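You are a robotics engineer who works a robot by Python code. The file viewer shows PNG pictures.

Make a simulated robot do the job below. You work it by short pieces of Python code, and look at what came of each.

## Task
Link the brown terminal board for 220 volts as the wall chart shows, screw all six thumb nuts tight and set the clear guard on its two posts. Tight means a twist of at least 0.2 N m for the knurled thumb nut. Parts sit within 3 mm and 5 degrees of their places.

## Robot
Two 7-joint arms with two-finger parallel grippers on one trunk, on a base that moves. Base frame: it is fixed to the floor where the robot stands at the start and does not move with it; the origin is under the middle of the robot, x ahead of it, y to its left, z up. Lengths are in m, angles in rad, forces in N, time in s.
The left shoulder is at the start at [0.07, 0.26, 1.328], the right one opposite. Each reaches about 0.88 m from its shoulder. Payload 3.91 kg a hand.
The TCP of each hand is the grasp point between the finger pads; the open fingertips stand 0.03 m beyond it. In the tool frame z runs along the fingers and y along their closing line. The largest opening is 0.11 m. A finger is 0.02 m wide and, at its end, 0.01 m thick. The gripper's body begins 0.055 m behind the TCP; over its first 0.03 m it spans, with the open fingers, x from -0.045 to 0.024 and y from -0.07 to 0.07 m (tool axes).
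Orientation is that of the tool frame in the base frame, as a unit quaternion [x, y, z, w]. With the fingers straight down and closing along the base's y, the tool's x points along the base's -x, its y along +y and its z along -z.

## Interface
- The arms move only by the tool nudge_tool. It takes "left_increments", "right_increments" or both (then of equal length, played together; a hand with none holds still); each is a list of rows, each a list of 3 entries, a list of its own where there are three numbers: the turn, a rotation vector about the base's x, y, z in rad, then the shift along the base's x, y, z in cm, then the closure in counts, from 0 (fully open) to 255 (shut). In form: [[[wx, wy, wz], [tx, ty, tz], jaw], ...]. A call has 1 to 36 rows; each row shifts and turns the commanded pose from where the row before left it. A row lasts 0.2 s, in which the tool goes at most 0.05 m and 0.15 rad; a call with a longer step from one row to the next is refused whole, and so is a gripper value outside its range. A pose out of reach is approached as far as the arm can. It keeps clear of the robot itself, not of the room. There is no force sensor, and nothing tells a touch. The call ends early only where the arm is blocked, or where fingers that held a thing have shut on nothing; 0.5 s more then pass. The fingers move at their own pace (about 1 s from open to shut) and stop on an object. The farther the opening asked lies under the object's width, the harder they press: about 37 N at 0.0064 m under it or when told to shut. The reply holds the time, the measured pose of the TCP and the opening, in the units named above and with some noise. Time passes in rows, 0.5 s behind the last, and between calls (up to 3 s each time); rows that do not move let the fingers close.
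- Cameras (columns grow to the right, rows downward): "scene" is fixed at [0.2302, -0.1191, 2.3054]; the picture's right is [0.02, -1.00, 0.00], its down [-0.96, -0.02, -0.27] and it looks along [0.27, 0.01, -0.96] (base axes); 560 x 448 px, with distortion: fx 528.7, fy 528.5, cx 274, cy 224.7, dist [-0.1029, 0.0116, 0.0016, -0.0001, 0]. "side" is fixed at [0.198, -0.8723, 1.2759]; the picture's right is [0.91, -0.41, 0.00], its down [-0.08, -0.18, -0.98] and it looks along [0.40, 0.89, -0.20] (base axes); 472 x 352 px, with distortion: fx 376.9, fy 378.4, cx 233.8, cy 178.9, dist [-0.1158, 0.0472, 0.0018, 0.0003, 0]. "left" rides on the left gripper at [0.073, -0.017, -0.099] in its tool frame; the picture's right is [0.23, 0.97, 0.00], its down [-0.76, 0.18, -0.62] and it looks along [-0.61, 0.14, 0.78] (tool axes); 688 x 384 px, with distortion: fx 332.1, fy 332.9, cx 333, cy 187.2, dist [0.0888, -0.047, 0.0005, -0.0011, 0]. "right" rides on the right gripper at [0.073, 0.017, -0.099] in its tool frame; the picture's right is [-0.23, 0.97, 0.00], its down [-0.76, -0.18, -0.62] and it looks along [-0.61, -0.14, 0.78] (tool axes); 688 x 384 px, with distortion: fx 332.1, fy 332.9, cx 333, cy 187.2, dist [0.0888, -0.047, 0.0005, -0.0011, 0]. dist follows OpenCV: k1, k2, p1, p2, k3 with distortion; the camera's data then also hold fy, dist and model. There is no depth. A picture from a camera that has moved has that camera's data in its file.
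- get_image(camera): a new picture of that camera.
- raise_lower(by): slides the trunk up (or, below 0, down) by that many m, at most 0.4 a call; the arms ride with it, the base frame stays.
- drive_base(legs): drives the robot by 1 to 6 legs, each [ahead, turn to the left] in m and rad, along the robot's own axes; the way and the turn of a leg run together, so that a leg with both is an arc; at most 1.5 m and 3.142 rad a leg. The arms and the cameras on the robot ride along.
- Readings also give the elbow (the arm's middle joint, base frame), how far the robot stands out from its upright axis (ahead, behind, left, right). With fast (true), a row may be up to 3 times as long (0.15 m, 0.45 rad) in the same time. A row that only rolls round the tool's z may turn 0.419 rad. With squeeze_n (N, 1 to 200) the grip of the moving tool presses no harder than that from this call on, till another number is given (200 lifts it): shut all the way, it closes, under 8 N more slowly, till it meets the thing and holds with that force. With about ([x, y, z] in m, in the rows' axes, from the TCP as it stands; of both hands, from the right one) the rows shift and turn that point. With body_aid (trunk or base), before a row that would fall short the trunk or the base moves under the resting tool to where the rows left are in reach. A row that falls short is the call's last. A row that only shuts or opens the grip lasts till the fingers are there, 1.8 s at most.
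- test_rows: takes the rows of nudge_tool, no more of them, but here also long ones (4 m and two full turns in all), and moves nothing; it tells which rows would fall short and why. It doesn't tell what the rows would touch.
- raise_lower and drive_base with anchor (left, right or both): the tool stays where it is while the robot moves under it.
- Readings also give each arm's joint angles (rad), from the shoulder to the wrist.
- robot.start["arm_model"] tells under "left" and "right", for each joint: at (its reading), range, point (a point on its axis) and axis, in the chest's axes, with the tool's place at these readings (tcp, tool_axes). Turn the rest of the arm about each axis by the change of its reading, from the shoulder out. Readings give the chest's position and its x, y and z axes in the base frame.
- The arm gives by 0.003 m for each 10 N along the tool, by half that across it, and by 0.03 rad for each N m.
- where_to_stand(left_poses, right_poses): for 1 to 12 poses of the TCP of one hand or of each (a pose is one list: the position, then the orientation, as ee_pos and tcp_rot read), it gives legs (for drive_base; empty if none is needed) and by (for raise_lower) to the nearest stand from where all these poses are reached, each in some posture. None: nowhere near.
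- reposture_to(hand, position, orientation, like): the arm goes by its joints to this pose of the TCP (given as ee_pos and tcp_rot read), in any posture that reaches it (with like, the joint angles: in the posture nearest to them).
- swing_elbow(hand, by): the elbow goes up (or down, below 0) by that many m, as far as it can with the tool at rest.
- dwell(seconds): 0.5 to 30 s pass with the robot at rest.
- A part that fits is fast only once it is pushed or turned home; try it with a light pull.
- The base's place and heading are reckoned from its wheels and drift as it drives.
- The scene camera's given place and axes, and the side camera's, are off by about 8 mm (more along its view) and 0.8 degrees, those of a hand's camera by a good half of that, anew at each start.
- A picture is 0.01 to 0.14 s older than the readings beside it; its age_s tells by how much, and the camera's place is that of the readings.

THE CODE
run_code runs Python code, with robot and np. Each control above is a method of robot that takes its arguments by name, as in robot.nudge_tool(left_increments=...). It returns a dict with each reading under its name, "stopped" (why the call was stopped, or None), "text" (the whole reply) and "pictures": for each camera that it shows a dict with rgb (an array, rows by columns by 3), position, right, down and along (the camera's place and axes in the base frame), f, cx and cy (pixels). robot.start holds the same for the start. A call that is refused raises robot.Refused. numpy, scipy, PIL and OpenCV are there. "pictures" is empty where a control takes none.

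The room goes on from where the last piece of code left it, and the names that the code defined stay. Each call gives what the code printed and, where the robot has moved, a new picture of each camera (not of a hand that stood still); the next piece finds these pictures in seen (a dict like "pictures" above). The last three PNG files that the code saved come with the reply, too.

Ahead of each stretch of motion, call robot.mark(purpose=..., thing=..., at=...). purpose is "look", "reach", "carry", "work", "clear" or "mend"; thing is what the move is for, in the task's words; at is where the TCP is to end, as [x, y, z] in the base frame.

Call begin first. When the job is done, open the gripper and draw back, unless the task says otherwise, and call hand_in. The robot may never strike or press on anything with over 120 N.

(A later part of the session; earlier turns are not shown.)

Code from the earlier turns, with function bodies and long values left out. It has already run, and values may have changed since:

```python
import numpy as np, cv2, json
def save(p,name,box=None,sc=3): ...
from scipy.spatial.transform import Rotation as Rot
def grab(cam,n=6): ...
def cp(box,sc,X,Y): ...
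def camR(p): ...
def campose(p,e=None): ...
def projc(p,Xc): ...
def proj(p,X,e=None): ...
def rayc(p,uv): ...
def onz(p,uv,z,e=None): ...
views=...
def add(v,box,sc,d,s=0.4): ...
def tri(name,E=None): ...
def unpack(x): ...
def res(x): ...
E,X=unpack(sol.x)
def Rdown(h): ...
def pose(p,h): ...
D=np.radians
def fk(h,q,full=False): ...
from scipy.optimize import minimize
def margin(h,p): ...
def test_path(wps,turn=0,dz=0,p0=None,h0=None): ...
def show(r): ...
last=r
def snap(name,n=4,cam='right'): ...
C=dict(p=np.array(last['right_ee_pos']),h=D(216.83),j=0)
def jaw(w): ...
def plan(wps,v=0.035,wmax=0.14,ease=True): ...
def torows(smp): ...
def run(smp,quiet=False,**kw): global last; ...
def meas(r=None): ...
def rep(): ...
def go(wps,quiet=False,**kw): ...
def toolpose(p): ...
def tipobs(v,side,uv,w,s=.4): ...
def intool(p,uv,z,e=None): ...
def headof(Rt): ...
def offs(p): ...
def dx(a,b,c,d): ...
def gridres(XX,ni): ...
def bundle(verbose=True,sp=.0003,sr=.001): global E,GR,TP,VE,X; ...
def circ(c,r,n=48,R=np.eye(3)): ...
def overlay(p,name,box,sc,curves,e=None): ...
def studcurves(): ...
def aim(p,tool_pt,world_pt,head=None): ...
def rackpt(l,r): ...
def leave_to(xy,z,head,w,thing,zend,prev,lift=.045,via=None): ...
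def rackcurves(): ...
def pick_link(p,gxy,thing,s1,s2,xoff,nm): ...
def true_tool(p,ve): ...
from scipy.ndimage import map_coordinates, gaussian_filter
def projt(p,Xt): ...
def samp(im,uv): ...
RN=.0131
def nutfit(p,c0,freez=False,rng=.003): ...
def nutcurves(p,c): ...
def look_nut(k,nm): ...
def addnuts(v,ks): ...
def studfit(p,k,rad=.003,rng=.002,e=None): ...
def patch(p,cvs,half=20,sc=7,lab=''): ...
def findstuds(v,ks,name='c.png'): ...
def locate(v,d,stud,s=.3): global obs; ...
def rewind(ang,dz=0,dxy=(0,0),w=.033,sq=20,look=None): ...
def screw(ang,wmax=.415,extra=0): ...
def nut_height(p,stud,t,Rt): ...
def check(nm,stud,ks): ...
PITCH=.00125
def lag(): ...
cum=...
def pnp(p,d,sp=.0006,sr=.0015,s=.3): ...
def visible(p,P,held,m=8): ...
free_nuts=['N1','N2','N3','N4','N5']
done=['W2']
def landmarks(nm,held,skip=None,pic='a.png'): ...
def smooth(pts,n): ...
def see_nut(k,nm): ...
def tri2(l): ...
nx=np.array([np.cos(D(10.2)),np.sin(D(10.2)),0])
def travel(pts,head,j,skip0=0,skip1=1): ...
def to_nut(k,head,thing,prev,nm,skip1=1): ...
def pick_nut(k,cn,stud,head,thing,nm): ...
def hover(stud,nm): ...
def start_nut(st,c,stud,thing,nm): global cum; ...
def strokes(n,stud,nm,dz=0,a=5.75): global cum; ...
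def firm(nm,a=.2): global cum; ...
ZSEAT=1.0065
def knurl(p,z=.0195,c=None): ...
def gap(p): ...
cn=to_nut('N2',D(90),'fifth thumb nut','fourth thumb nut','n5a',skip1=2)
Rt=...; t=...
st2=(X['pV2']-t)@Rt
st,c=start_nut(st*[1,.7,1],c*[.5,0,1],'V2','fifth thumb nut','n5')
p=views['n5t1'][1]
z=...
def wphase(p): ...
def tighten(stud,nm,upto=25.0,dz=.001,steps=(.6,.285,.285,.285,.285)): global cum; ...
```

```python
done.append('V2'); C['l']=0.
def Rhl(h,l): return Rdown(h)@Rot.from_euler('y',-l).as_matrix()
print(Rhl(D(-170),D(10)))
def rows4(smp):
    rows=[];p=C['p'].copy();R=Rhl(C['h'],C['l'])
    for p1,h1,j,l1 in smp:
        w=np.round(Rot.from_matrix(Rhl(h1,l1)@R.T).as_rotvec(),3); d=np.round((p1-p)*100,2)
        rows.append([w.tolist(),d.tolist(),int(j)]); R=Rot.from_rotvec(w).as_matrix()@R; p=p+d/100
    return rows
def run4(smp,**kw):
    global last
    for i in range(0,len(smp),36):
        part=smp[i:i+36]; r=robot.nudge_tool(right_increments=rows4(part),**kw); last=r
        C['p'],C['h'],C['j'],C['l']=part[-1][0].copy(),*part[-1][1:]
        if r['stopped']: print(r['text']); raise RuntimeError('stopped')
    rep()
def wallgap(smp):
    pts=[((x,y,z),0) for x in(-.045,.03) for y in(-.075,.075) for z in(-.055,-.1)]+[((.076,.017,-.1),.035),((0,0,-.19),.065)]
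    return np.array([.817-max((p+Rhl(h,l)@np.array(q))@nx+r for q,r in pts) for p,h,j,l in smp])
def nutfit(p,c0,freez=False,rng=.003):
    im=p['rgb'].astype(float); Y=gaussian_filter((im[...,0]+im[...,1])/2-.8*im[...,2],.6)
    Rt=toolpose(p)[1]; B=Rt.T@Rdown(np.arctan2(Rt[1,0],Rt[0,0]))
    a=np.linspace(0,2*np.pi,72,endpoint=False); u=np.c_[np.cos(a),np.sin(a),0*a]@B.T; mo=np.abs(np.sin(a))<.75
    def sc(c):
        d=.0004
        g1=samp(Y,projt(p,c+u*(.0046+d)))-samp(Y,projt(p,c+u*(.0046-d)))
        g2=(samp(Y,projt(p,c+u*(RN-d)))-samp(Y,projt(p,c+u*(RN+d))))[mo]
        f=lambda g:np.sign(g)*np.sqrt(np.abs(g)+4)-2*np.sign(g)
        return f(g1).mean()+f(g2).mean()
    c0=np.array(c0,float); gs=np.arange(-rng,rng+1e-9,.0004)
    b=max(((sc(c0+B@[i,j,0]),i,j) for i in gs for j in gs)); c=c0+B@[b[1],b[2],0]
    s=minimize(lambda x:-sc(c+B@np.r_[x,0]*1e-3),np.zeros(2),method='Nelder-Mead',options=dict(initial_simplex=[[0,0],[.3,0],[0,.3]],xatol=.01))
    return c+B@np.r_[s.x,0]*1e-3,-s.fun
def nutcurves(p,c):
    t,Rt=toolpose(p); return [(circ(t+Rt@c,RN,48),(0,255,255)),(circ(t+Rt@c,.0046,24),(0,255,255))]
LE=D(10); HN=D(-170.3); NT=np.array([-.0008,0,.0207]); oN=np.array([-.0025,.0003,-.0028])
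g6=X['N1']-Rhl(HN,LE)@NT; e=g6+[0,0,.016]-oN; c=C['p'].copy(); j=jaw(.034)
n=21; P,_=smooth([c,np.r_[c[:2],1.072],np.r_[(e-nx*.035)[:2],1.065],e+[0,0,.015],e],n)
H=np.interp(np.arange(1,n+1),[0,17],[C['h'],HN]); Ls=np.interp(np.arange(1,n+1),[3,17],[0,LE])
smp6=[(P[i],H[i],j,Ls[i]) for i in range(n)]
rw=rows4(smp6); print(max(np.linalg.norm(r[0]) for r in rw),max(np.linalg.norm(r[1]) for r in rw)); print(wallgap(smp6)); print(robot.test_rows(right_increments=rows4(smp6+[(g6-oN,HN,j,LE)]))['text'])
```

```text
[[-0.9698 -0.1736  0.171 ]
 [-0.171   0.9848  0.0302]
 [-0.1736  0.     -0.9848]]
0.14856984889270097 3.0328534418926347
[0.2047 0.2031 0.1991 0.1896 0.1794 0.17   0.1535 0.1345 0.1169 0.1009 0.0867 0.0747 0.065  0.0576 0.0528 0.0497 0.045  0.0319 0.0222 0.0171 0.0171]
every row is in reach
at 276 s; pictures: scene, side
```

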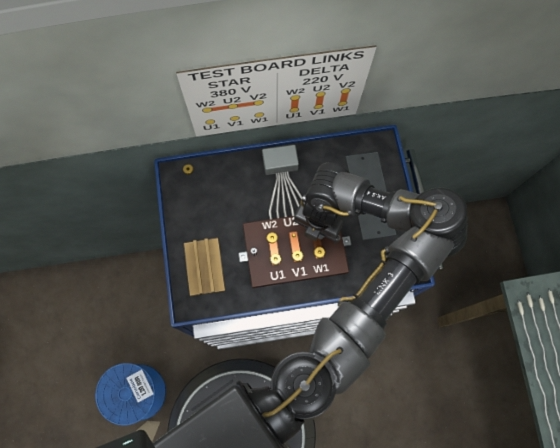

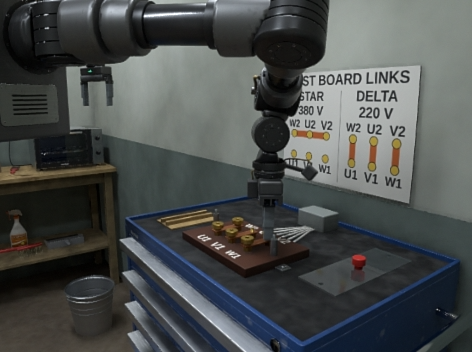

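```python
robot.mark(purpose='clear',thing='fifth thumb nut',at=list(map(float,C['p']))); run([(C['p'].copy(),C['h'],j)])
robot.mark(purpose='reach',thing='sixth thumb nut',at=list(map(float,g6))); run4(smp6)
cn=see_nut('N1','n6a'); print(toolpose(views['n6a'][1])[1]); save(grab('side'),'b.png',(200,70,310,230),5)
```

```text
t 277.2 pos [ 0.5819 -0.2166  1.0281] err mm [-1.6  1.2 -1.1] h -26.02 herr 0.0075 tilt [-0.0019  0.0005] w 0.0339 q [ 1.587  1.433 -2.019  2.002 -1.171 -0.173  0.063] cz 1.4008
t 281.9 pos [0.753  0.1235 1.0097] err mm [-1.4 -0.7 -3.4] h -169.73 herr 0.0099 tilt [0.1677 0.0271] w 0.0339 q [ 1.442  0.431 -1.854  0.846 -1.138 -0.009  2.498] cz 1.4008
pnp res {'N1': (-0.0, -0.1)} true-cmd [-2.45 -0.14 -3.29]
nut in tool [0.0017 0.0005 0.036 ] [0.0016 0.0005 0.036 ]
[[-0.9701 -0.175   0.1679]
 [-0.1729  0.9846  0.0271]
 [-0.17   -0.0027 -0.9854]]
at 282 s; pictures: scene, right, side, a.png, b.png
```

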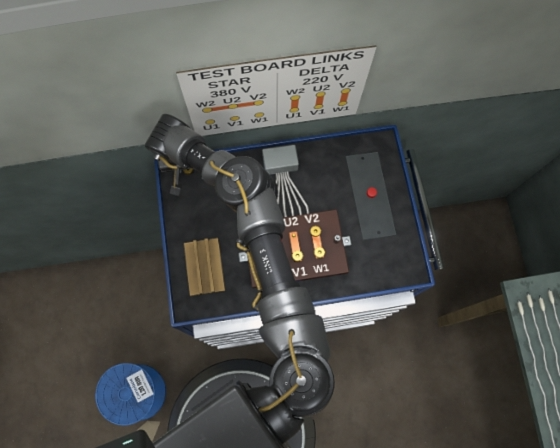

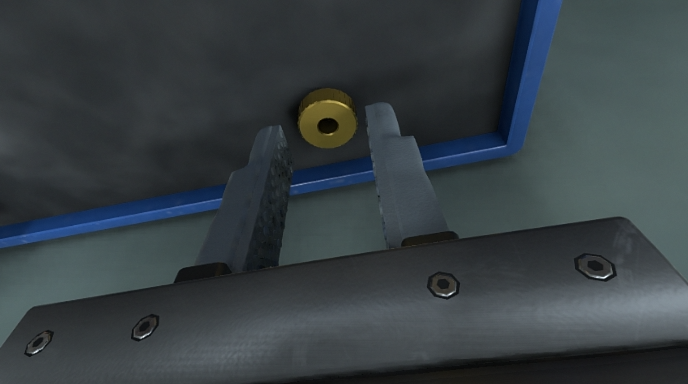

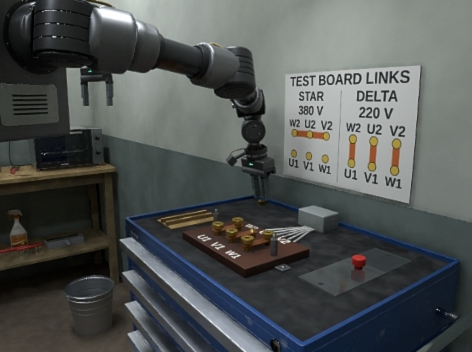

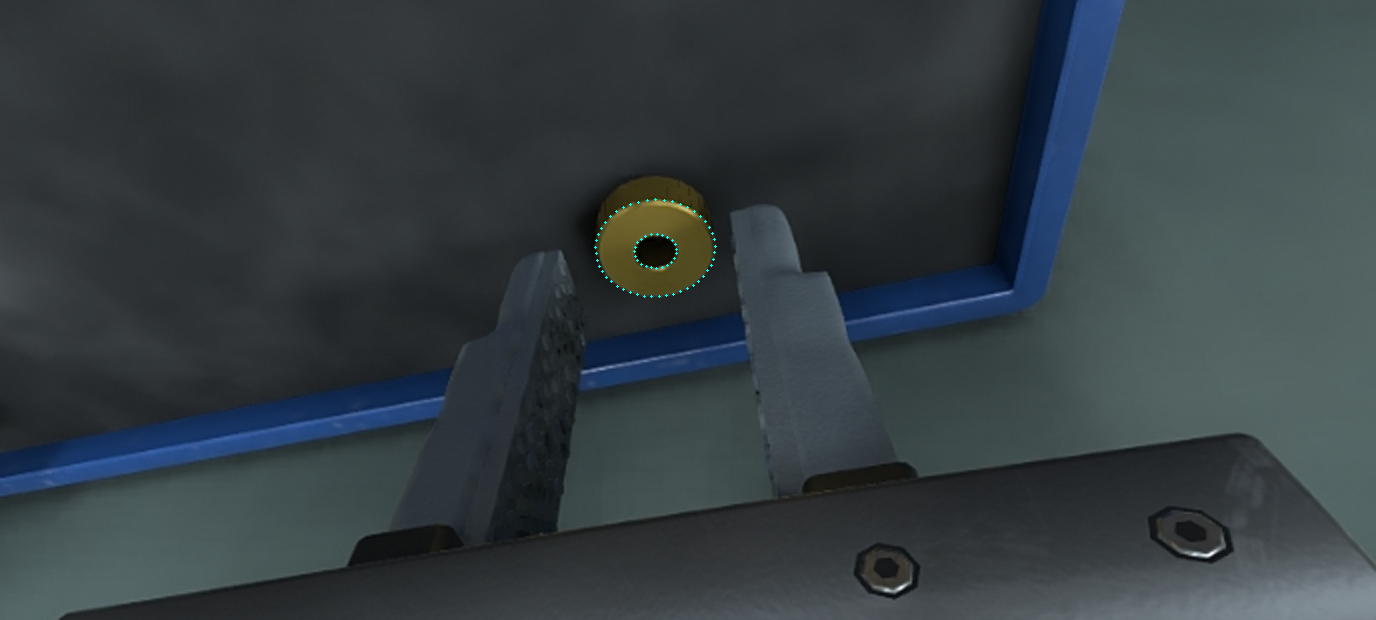

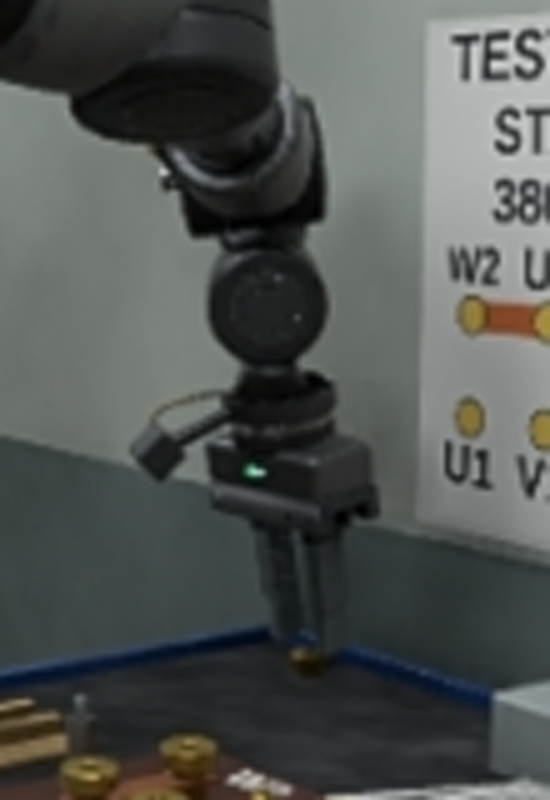

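```python
g=C['p']+Rhl(HN,LE)@(cn-NT); oB=np.array([-.0022,.001,-.0025]); HS=D(26)
topH=X['pU2']+[0,0,.014+.004]
e=topH-Rhl(HS,LE)@NT-oB
n=28; P,_=smooth([g,g+[0,0,.02],g-nx*.05+[0,-.01,.07],np.r_[e[:2],1.07],e],n)
u=np.arange(1,n+1); Pf,_=smooth([g,g+[0,0,.02],g-nx*.05+[0,-.01,.07],np.r_[e[:2],1.07],e],280)
P=Pf[np.round(np.interp(u,[0,2,6,24,28],[0,40,95,232,280])).astype(int)-1]
H=np.interp(u,[3,27],[HN,HS])
down=[(C['p']+(g-C['p'])*s,HN,C['j'],LE) for s in(.5,1)]+[(g,HN,255,LE)]
car=[(P[i],H[i],255,LE) for i in range(n)]
def cone(top,h0,ang,nt,dz):
    m=int(np.ceil(ang/.147)); return [(top-[0,0,dz*i/m]-Rhl(h0-ang*i/m,LE)@nt,h0-ang*i/m,255,LE) for i in range(1,m+1)]
cs=cone(topH-oB-[0,0,.008],HS,3.38,NT,.0007)
print(wallgap(car).min(),max(np.linalg.norm(r[1]) for r in rows4(down+car)),max(np.linalg.norm(r[0]) for r in rows4(down+car)))
tx=robot.test_rows(right_increments=rows4(down+car[1::2]+cs[::2]))['text']; print(tx)
if tx=='every row is in reach' and wallgap(car).min()>.012:
    robot.mark(purpose='reach',thing='sixth thumb nut',at=list(map(float,g+oN))); run4(down,squeeze_n=25)
    p=snap('n6g'); print('in hand',nutfit(p,NT)); assert .022<last['right_width']<.028
    free_nuts.remove('N1')
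    robot.mark(purpose='carry',thing='sixth thumb nut',at=list(map(float,e+oB-[0,0,.007]))); run4(car)
    p=snap('n6h'); t,Rt=landmarks('n6h',True,'U2'); c=nutfit(p,NT)[0]; print('nut',c,'nut top - stud top',t+Rt@c-X['pU2'],'axis',Rt@toolpose(views['n6g'][1])[1].T@[0,0,1])
    overlay(p,'b.png',(250,50,410,200),6,nutcurves(p,c))
```

```text
0.01698750395282078 2.43608292141298 0.143
every row is in reach
t 283.7 pos [0.7544 0.1254 0.9954] err mm [-0.2  0.6 -2.2] h -169.73 herr 0.0099 tilt [0.1677 0.0271] w 0.025 q [ 1.412  0.412 -1.857  0.798 -1.112 -0.002  2.475] cz 1.4008
in hand (array([-0.002 ,  0.    ,  0.0209]), np.float64(5.4186749660465345))
t 289.7 pos [ 0.577  -0.1613  1.0393] err mm [-1.  -0.3 -2.4] h 26.37 herr 0.0064 tilt [-0.1606 -0.0744] w 0.025 q [ 1.745  1.18  -2.206  1.932 -1.211  0.04  -0.675] cz 1.401
pnp res {'nW2': (0.3, -0.2), 'nU1': (0.1, -0.2), 'nV1': (0.4, -0.1), 'nV2': (-0.5, -0.3), 'pPL': (-0.4, 0.3), 'pPR': (0.0, 0.6)} true-cmd [-1.42  0.34 -2.13]
nut [-0.002   0.      0.0209] nut top - stud top [-0.0004 -0.0012  0.0184] axis [0.0028 0.0007 1.    ]
at 290 s; pictures: scene, right, side, a.png, b.png
```

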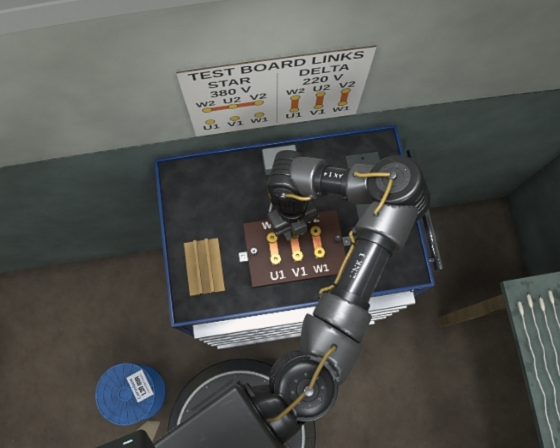

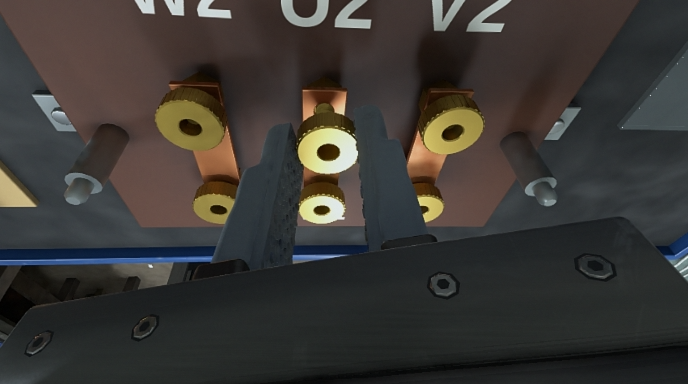

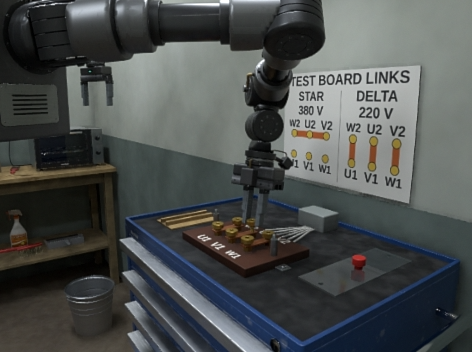

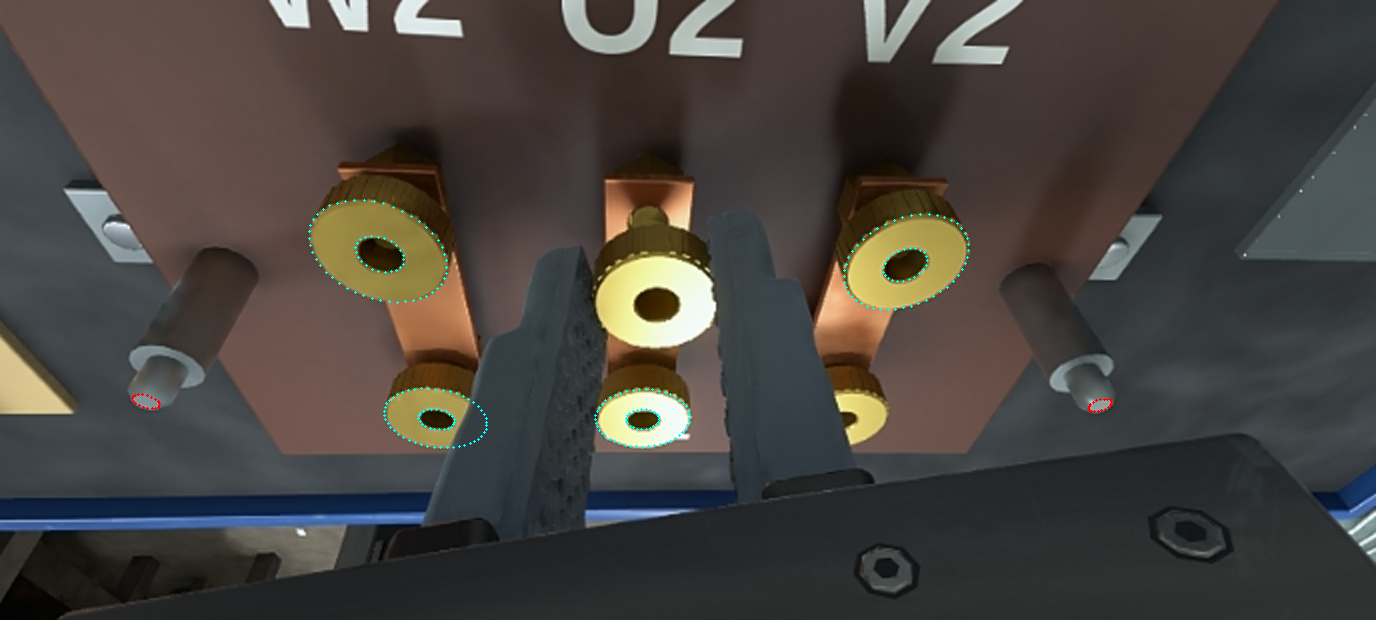

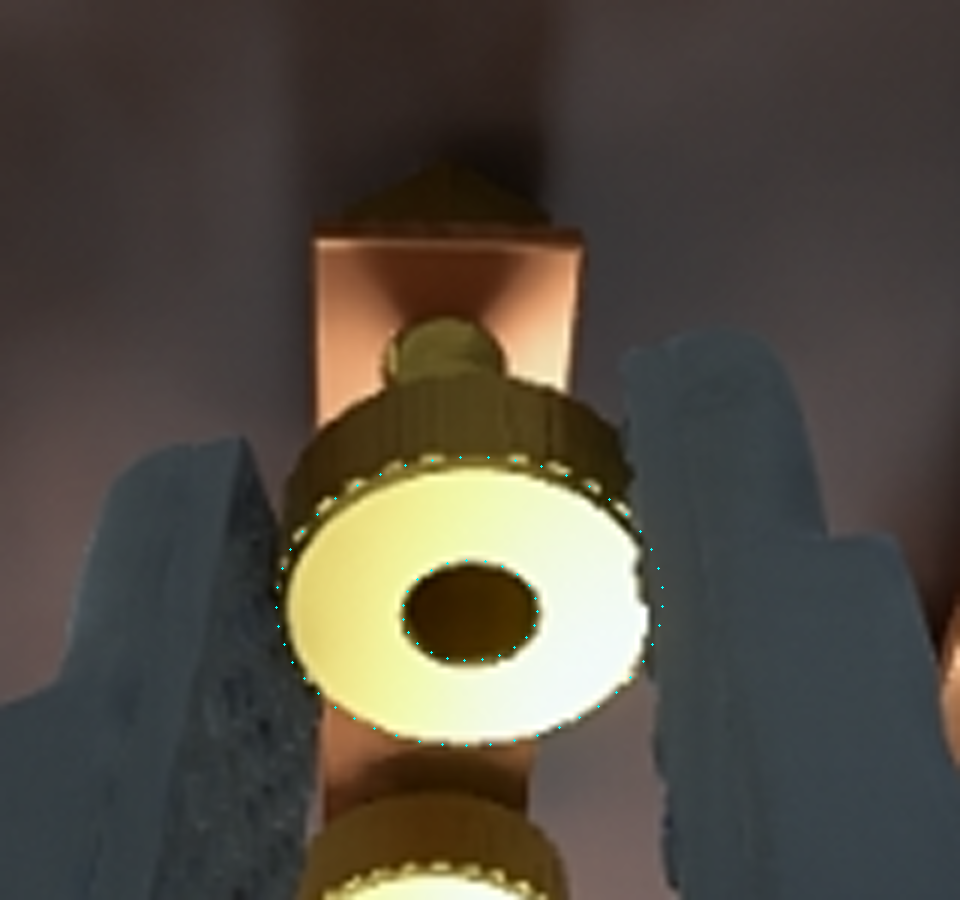

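```python
nt=c.copy(); c0=C['p'].copy(); d=-(t+Rt@c-X['pU2']); d[2]=0
run4([(c0+d+[0,0,-z_],HS,255,LE) for z_ in(.0015,.004,.0068,.0092)])
p=snap('n6s'); t,Rt=landmarks('n6s',True,'U2',None); c=nutfit(p,NT)[0]; z=nut_height(p,'U2',t,Rt); print('nut',c,t+Rt@c-X['pU2'],'top',z)
assert (t+Rt@c)[2]<1.0128
robot.mark(purpose='work',thing='sixth thumb nut',at=[float(X['pU2'][0]),float(X['pU2'][1]),1.026])
top=C['p']+Rhl(HS,LE)@nt
run4(cone(top,HS,3.38,nt,.0007)); cum=3.38
p=snap('n6t1'); t,Rt=landmarks('n6t1',True,'U2'); c=nutfit(p,NT)[0]; z=nut_height(p,'U2',t,Rt); print('nut',c,t+Rt@c-X['pU2'],'top',z)
```

```text
t 290.7 pos [ 0.5767 -0.1601  1.0324] err mm [-1.7 -0.3 -0.1] h 26.71 herr 0.0124 tilt [-0.1575 -0.0783] w 0.025 q [ 1.723  1.169 -2.208  1.915 -1.192  0.031 -0.689] cz 1.4001
pnp res {'nW2': (0.2, -0.2), 'nU1': (0.5, -0.1), 'nV1': (0.5, -0.2), 'nV2': (-0.6, -0.3), 'pPL': (-0.6, 0.3), 'pPR': (0.0, 0.5)} true-cmd [-1.38  0.44  0.01]
nut [-0.0018  0.      0.0209] [0.0004 0.0002 0.0113] top 1.0118895695323236
t 295.8 pos [ 0.5672 -0.1634  1.0309] err mm [-0.7  0.1 -0.9] h -167.07 herr 0.0103 tilt [0.1782 0.0362] w 0.0248 q [ 1.552  1.349 -2.014  2.199 -1.126 -0.442  2.766] cz 1.3982
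pnp res {'nW2': (-0.1, -0.0), 'nW1': (-0.1, -0.0), 'nV2': (0.4, -0.0)} true-cmd [-1.59  0.33 -0.78]
nut [-0.002   0.      0.0209] [ 0.0001 -0.0001  0.0099] top 1.0109362391882912
at 296 s; pictures: scene, right, side, a.png
```

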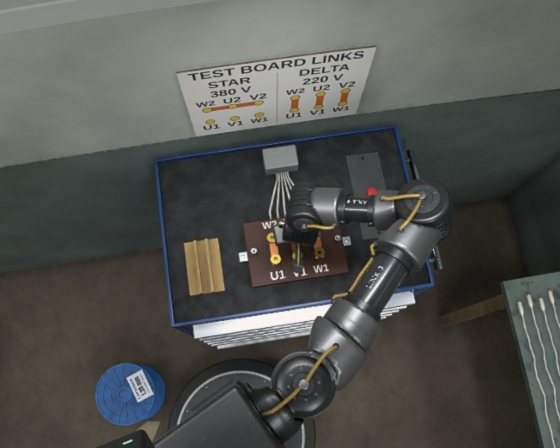

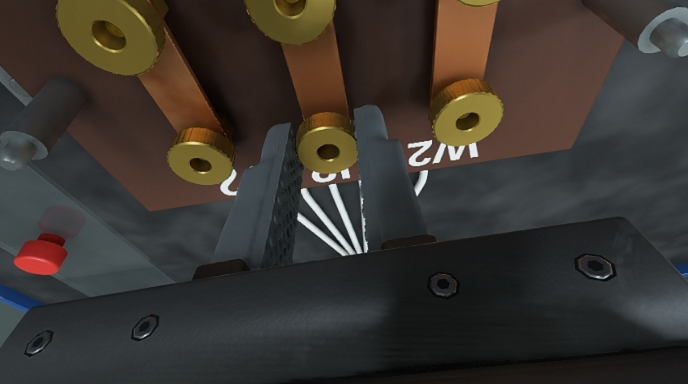

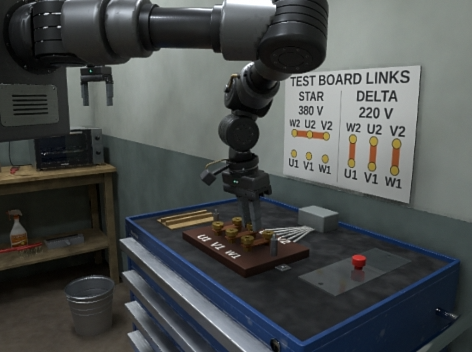

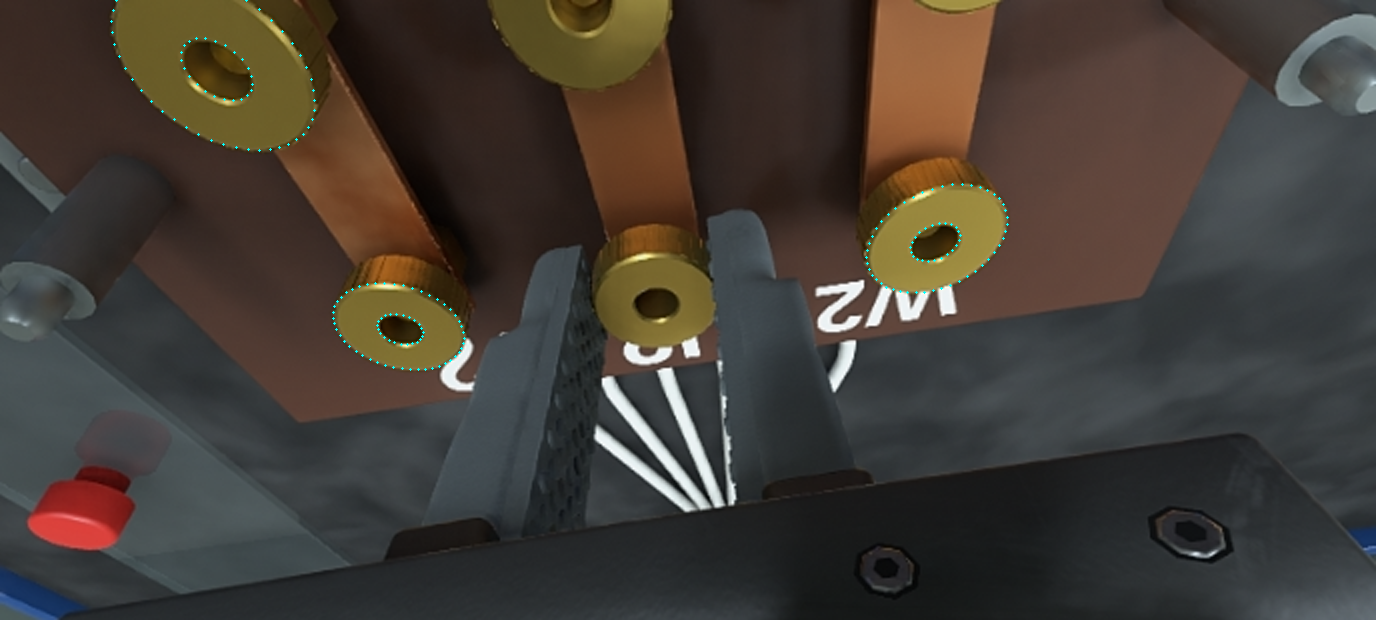

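```python
c0=C['p'].copy(); h=C['h']; e=np.r_[X['pU2'][:2]-[-.0018,.0005],1.0333]; j=jaw(.033)
back=last['right_joint angles'][6]+2.87; a=5.74
s1=[(c0,h,j,LE),((c0+e)/2,h+.11,j,LE/2),(e,h+.22,j,0)]+[(e,h+.22+(back-.22)*i/14,j,0) for i in range(1,15)]+[(e,h+back,255,0)]+[(e-[0,0,.00114*i/14],h+back-a*i/14,255,0) for i in range(1,15)]
tx=robot.test_rows(right_increments=rows4(s1))['text']; print(tx); assert tx=='every row is in reach'
run4(s1,squeeze_n=25); cum+=a
st,c=hover('U2','n6t2'); z=nut_height(views['n6t2'][1],'U2',*landmarks('n6t2',True,'U2',None)); print(cum,z,1.0117-cum*PITCH/2/np.pi)
if z<1.0105: z=strokes(2,'U2','n6t',.0003)
```

```text
every row is in reach
t 304.3 pos [ 0.5718 -0.1633  1.03  ] err mm [-1.9 -0.9 -2.2] h -173.12 herr 0.0087 tilt [-0.0018 -0.0041] w 0.0245 q [ 1.527  1.3   -1.936  2.058 -1.213 -0.197  2.819] cz 1.3982
pnp res {'nW2': (0.0, 0.0), 'nW1': (-0.0, -0.0), 'nV2': (0.0, -0.0)} true-cmd [-2.53  0.37 -2.46]
stud in tool [-0.0008  0.0001  0.0287] nut [-0.0008 -0.0001  0.02  ] NUT TOP if on stud 1.0099 cam lag 0.0085
pnp res {'nW2': (0.0, 0.0), 'nW1': (-0.0, -0.0), 'nV2': (0.0, -0.0)} true-cmd [-2.53  0.37 -2.46]
9.120000000000001 1.0098817554044242 1.0098856336487525
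t 312.1 pos [ 0.5724 -0.1622  1.0284] err mm [-1.3  0.2 -2.9] h -176.10 herr 0.0077 tilt [0. 0.] w 0.0245 q [ 1.525  1.299 -1.946  2.054 -1.203 -0.201  2.868] cz 1.3995
pnp res {'nW2': (-0.1, 0.1), 'nW1': (-0.2, -0.1), 'nV2': (0.5, 0.0)} true-cmd [-2.73  0.34 -2.66]
cum 14.87 top 1.0087 expected 1.0087 lag 0.0066 grip depth 0.0200
t 320.2 pos [ 0.5732 -0.1619  1.0258] err mm [-0.5  0.5 -4.4] h -176.33 herr 0.0056 tilt [-0.002  -0.0001] w 0.0245 q [ 1.508  1.297 -1.925  2.049 -1.208 -0.199  2.871] cz 1.3991
pnp res {'nW2': (-0.1, 0.1), 'nW1': (-0.2, -0.2), 'nV2': (0.4, 0.0)} true-cmd [-2.7   0.46 -3.43]
cum 20.62 top 1.0074 expected 1.0076 lag 0.0035 grip depth 0.0193
at 320 s; pictures: scene, right, side, a.png
```

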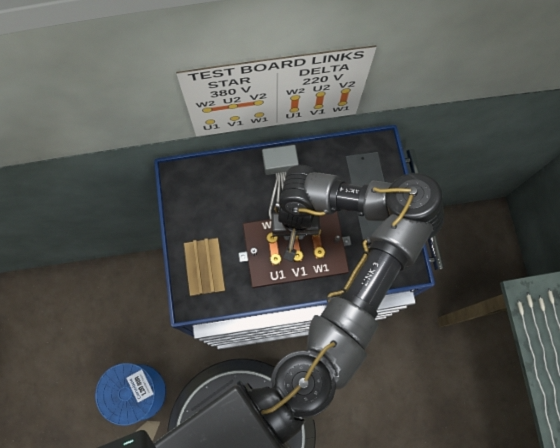

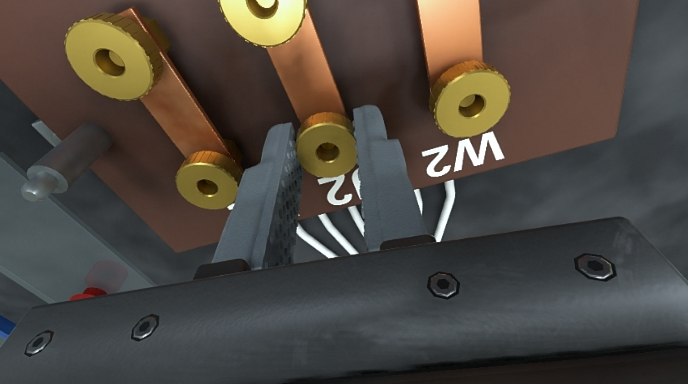

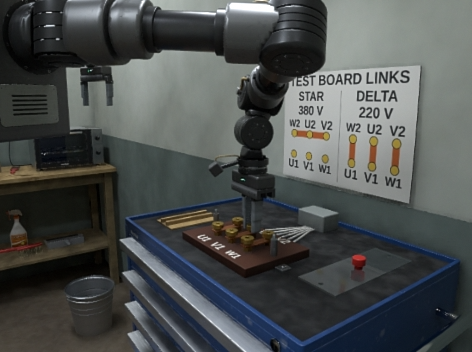

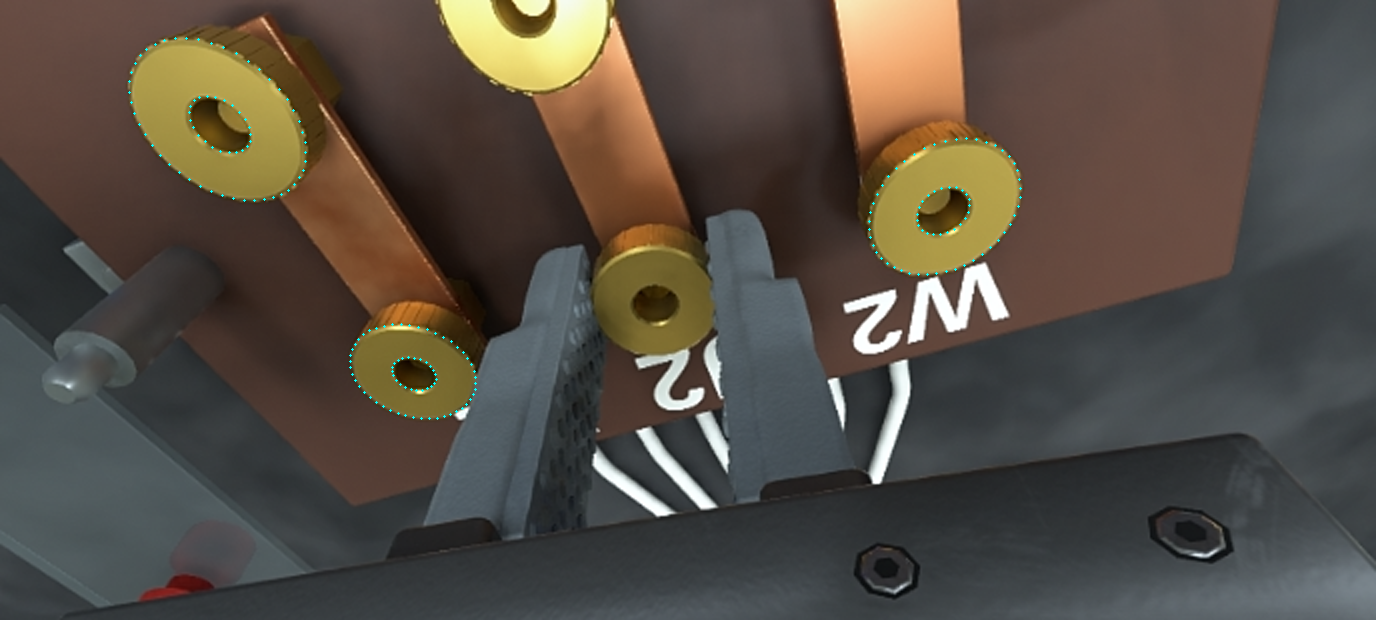

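```python
tighten('U2','n6',dz=.0006)
```

```text
t 327.2 pos [ 0.5714 -0.1623  1.0258] err mm [-2.3  0.1 -4.1] h -97.54 herr 0.0098 tilt [-0.0015 -0.0013] w 0.0244 q [ 1.581  1.292 -2.023  2.053 -1.175 -0.197  1.499] cz 1.3981
   cum 25.00 lag 0.0080 knurl world 0.60 hand 0.41 amp 0.7 [-0.001   0.      0.0195]
t 328.5 pos [ 0.5741 -0.1605  1.0262] err mm [ 0.4  1.9 -3.7] h -131.59 herr 0.0156 tilt [ 0.0008 -0.0018] w 0.025 q [ 1.541  1.293 -1.969  2.053 -1.194 -0.202  2.093] cz 1.3981
   cum 25.60 lag 0.0148 knurl world 0.79 hand 0.07 amp 0.5 [ 0.0001 -0.      0.0195]
t 329.3 pos [ 0.5714 -0.1623  1.0239] err mm [-2.3  0.1 -6. ] h -148.42 herr 0.0067 tilt [0.0019 0.0005] w 0.0245 q [ 1.52   1.3   -1.944  2.056 -1.197 -0.208  2.384] cz 1.3981
   cum 25.89 lag 0.0049 knurl world 0.59 hand 0.77 amp 0.7 [-0.0011 -0.      0.0195]
pnp res {'nW2': (-0.2, -0.2), 'nU1': (-0.3, 0.2), 'nV2': (0.1, -0.1), 'pPL': (0.4, 0.0)} true-cmd [-2.55  0.02 -4.2 ]
stalled True top 1.0065 visual lag 0.0044
at 329 s; pictures: scene, right, side, a.png, b.png
```

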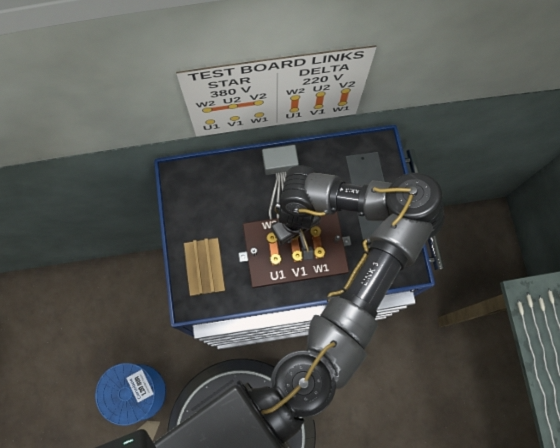

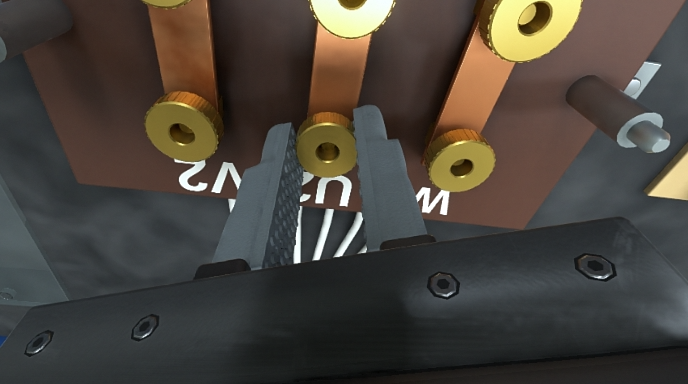

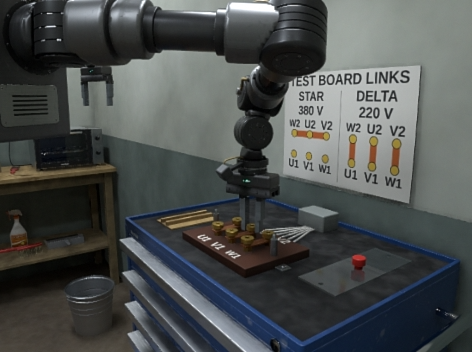

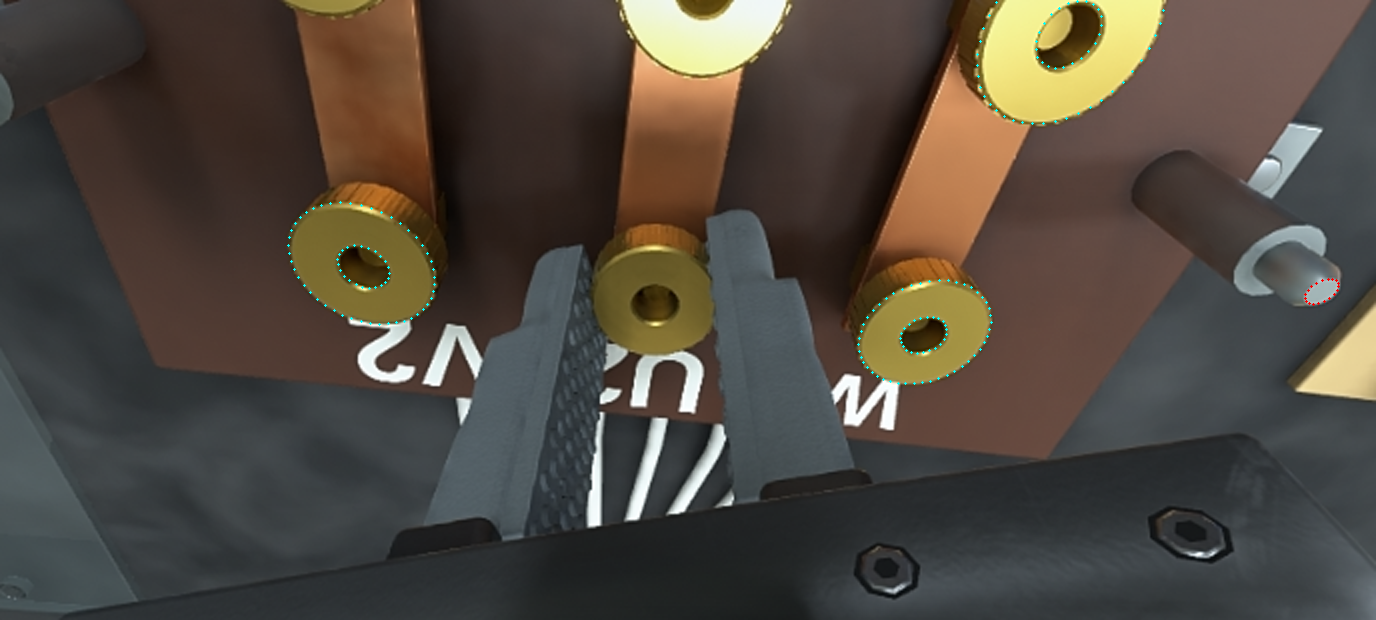

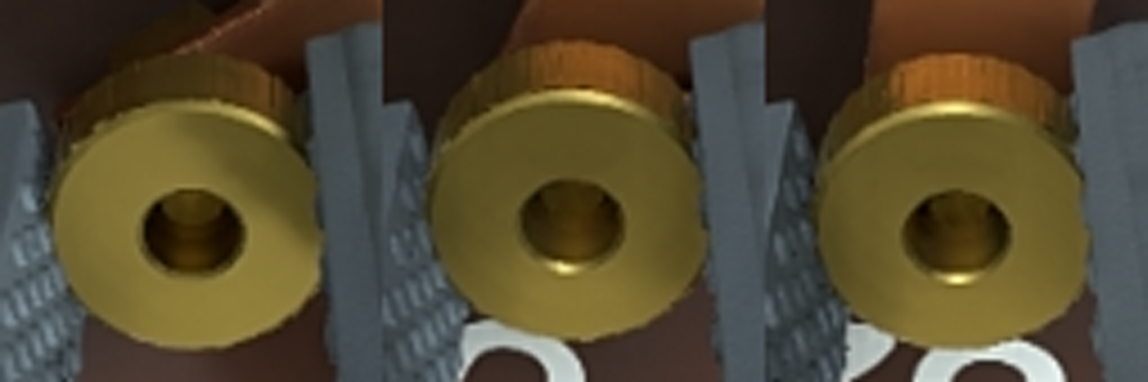

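```python
import io,contextlib
def quiet(f,*a):
    with contextlib.redirect_stdout(io.StringIO()): return f(*a)
def world_knurl(v,s,skip):
    p=views[v][1]; t,Rt=toolpose(p); P=np.r_[X['p'+s][:2],ZSEAT]; c=t+Rt@nutfit(p,(P-t)@Rt)[0]
    cc=campose(p,E['right'])[0]; a0=np.arctan2(*(cc-c)[1::-1]); a=a0+np.radians(np.arange(-60,60,.5)); im=p['rgb'].astype(float).sum(2)
    uv=proj(p,np.array([c+np.c_[.0132*np.cos(a),.0132*np.sin(a),0*a-d] for d in np.linspace(.0015,.008,16)]),E['right'])
    I=np.log(map_coordinates(im,[uv[...,1],uv[...,0]],order=3).mean(0)); I=(I-gaussian_filter(I,12))*np.hanning(len(a))**.5
    return [(round(np.angle(f)/-2/np.pi%1,2),round(abs(f),1)) for f in [(I*np.exp(-1j*n*a)).sum() for n in(33,66)]]
for s,vs in dict(W2=['n1x2','n2t1','n3h','n3f8','n4t','n6h','n6t','n6f2'],U1=['n2f2','n2x','n3t','n4f2','n6h'],V1=['n3f7','n3f8','n4t1','n4t','n6h'],W1=['n4f1','n4f2','n5h','n6t'],V2=['n5f1','n5f2','n6h','n6t','n6f2']).items():
    print(s,[(v,np.array(world_knurl(v,s,None)).ravel().tolist()) for v in vs])
p=views['n6t1'][1]; Kp=X['K']; print(Kp,X['GHn'],X['GHf'])
overlay(p,'a.png',(0,190,110,290),9,[(circ(Kp,.012),(0,255,255)),(circ(Kp-[0,0,.014],.012),(0,255,0)),(circ(Kp-[0,0,.023],.007),(255,255,0))])
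p=views['n5t'][1]; overlay(p,'b.png',(0,150,130,250),9,[(circ(X['GHn'],.0045),(0,255,255)),(circ(X['sPR'],.004),(0,255,0)),(circ(X['G3'],.001),(0,255,0)),(circ(X['G4'],.001),(0,255,0))])
```

```text
W2 [('n1x2', [0.48, 0.7, 0.57, 0.9]), ('n2t1', [0.42, 0.2, 0.66, 0.2]), ('n3h', [0.45, 1.8, 0.04, 1.0]), ('n3f8', [0.15, 2.5, 0.78, 1.6]), ('n4t', [0.67, 1.9, 0.06, 1.8]), ('n6h', [0.55, 2.0, 0.62, 1.5]), ('n6t', [0.47, 0.9, 0.63, 0.4]), ('n6f2', [0.81, 2.0, 0.2, 0.6])]
U1 [('n2f2', [0.39, 2.1, 0.37, 0.9]), ('n2x', [0.23, 2.2, 0.04, 2.1]), ('n3t', [0.11, 0.9, 0.1, 1.4]), ('n4f2', [0.74, 1.8, 0.86, 0.3]), ('n6h', [0.22, 2.1, 0.82, 0.2])]
V1 [('n3f7', [0.06, 1.2, 0.58, 0.4]), ('n3f8', [0.94, 2.0, 0.66, 1.1]), ('n4t1', [0.92, 1.7, 0.7, 0.5]), ('n4t', [0.94, 1.7, 0.58, 0.5]), ('n6h', [0.28, 0.2, 0.2, 0.2])]
W1 [('n4f1', [0.68, 1.7, 0.01, 2.1]), ('n4f2', [0.59, 3.6, 0.83, 1.6]), ('n5h', [0.51, 1.5, 0.43, 1.0]), ('n6t', [0.75, 2.1, 0.95, 0.9])]
V2 [('n5f1', [0.91, 2.6, 0.27, 0.7]), ('n5f2', [0.7, 1.8, 0.88, 0.6]), ('n6h', [0.46, 3.9, 0.42, 0.8]), ('n6t', [0.07, 2.8, 0.67, 0.9]), ('n6f2', [0.5, 0.5, 0.97, 2.1])]
[ 0.6973 -0.3672  0.9866] [ 0.5934 -0.3864  0.9632] [ 0.8026 -0.349   0.9632]
at 329 s; pictures: a.png, b.png
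```

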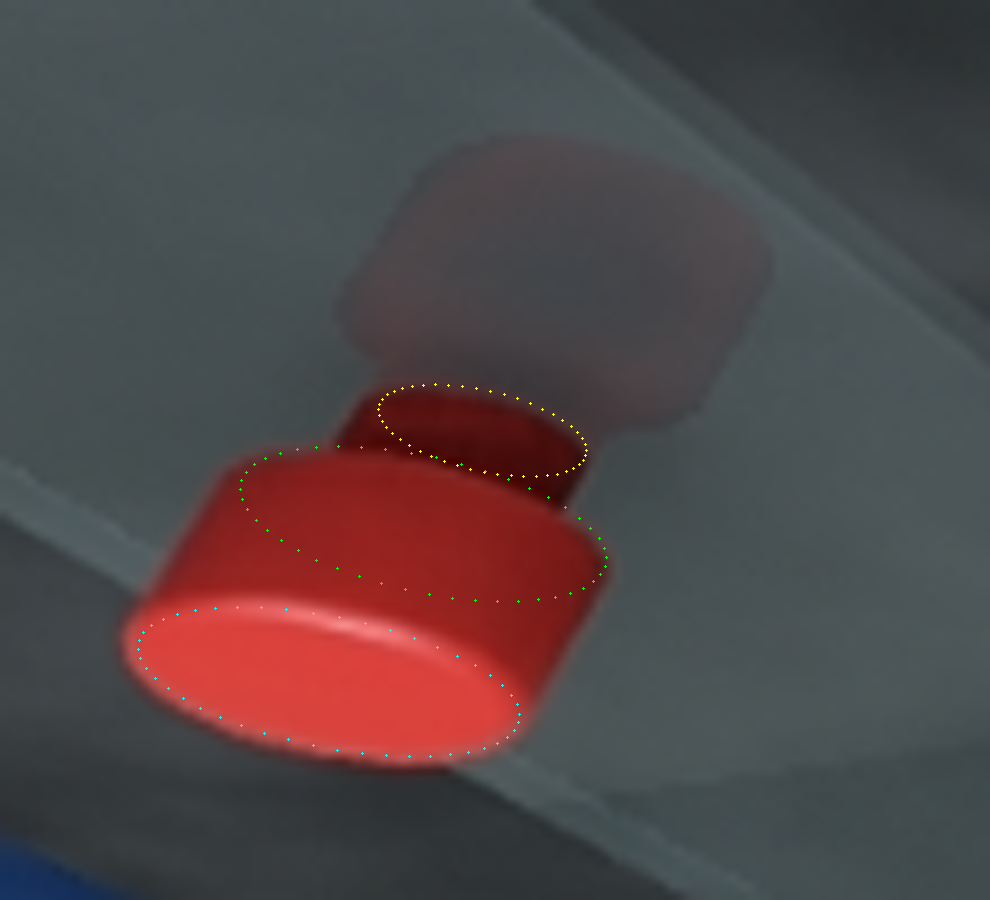

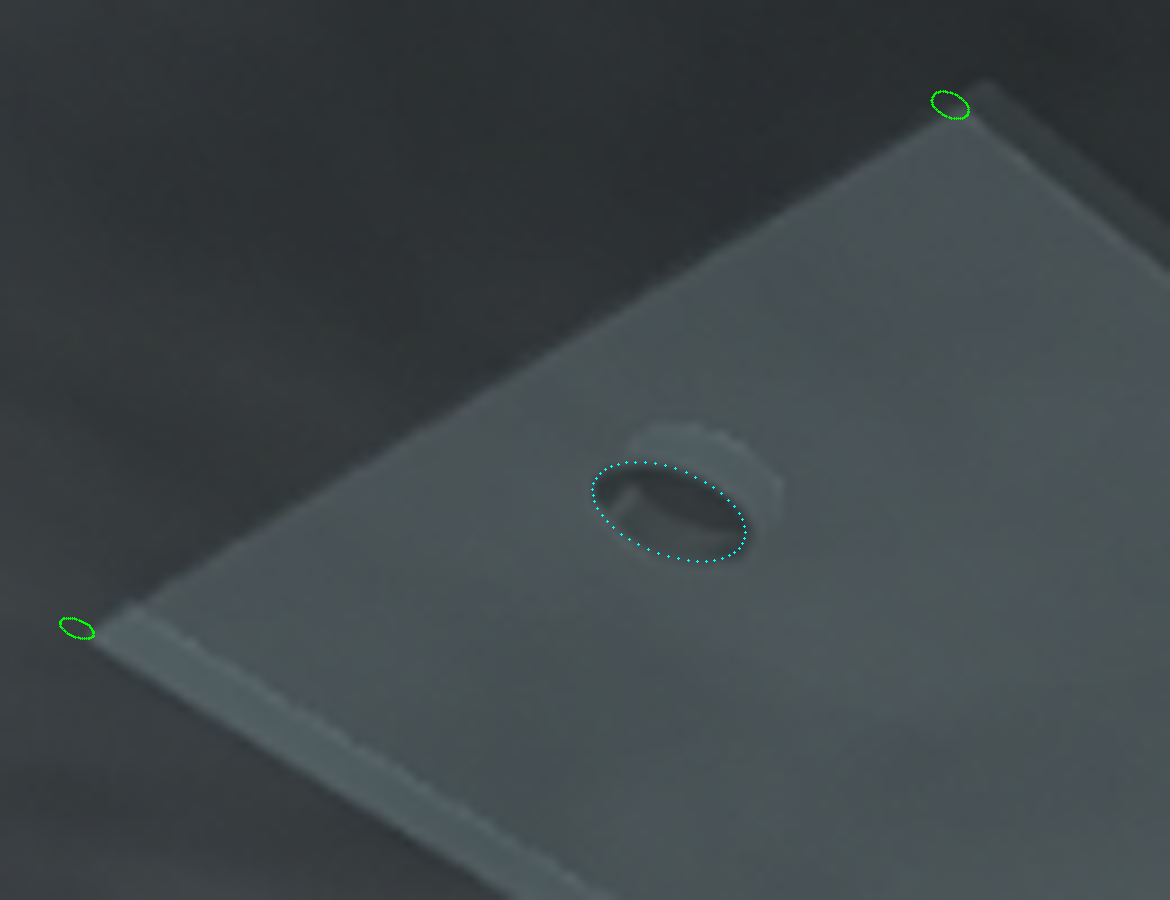

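```python
done.append('U2'); oG=np.array([-.0022,.0004,-.0038]); KC=np.r_[((X['GHn']+X['GHf'])/2+X['K'])[:2]/2,.9868]
c=C['p'].copy(); j=jaw(.036); e=KC+[0,0,.037]-oG; HG=D(-80.3)
smp=travel([c,np.r_[c[:2],1.075],np.r_[e[:2],1.068],e],HG,j,0,1)
tx=robot.test_rows(right_increments=torows(smp))['text']; assert tx=='every row is in reach',tx
robot.mark(purpose='clear',thing='sixth thumb nut',at=list(map(float,c))); run([(c,C['h'],j)])
p=snap('n6o'); print('top',nut_height(p,'U2',*landmarks('n6o',False,'U2',None)))
robot.mark(purpose='reach',thing='clear guard',at=[float(KC[0]),float(KC[1]),1.0]); run(smp)
p=snap('g1'); t,Rt=toolpose(p); print((KC-t)@Rt)
overlay(p,'a.png',(0,0,688,300),2,[(circ(KC,.0125),(0,255,255)),(circ(X['GHn'],.0047,16),(0,255,0)),(circ(X['GHf'],.0047,16),(0,255,0))])
overlay(p,'b.png',(250,60,410,200),6,[(circ(KC,.0125),(0,255,255))])
```

```text
t 329.9 pos [ 0.571  -0.1618  1.0238] err mm [-2.7  0.6 -6.1] h -148.31 herr 0.0086 tilt [0. 0.] w 0.0355 q [ 1.518  1.3   -1.944  2.054 -1.196 -0.206  2.377] cz 1.3986
pnp res {'nW2': (-0.2, -0.1), 'nU1': (-0.2, 0.4), 'nV2': (-0.0, -0.2), 'pPL': (0.3, -0.0)} true-cmd [-2.91  0.55 -4.54]
top 1.0064077988284652
t 332.4 pos [ 0.6986 -0.3679  1.0234] err mm [-1.3 -0.1 -4.2] h -79.54 herr 0.0133 tilt [-0.0041 -0.0018] w 0.0355 q [ 1.506  1.468 -1.948  1.299 -1.147  0.11   0.316] cz 1.3989
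[-0.001  -0.001   0.0366]
at 332 s; pictures: scene, right, side, a.png, b.png
```

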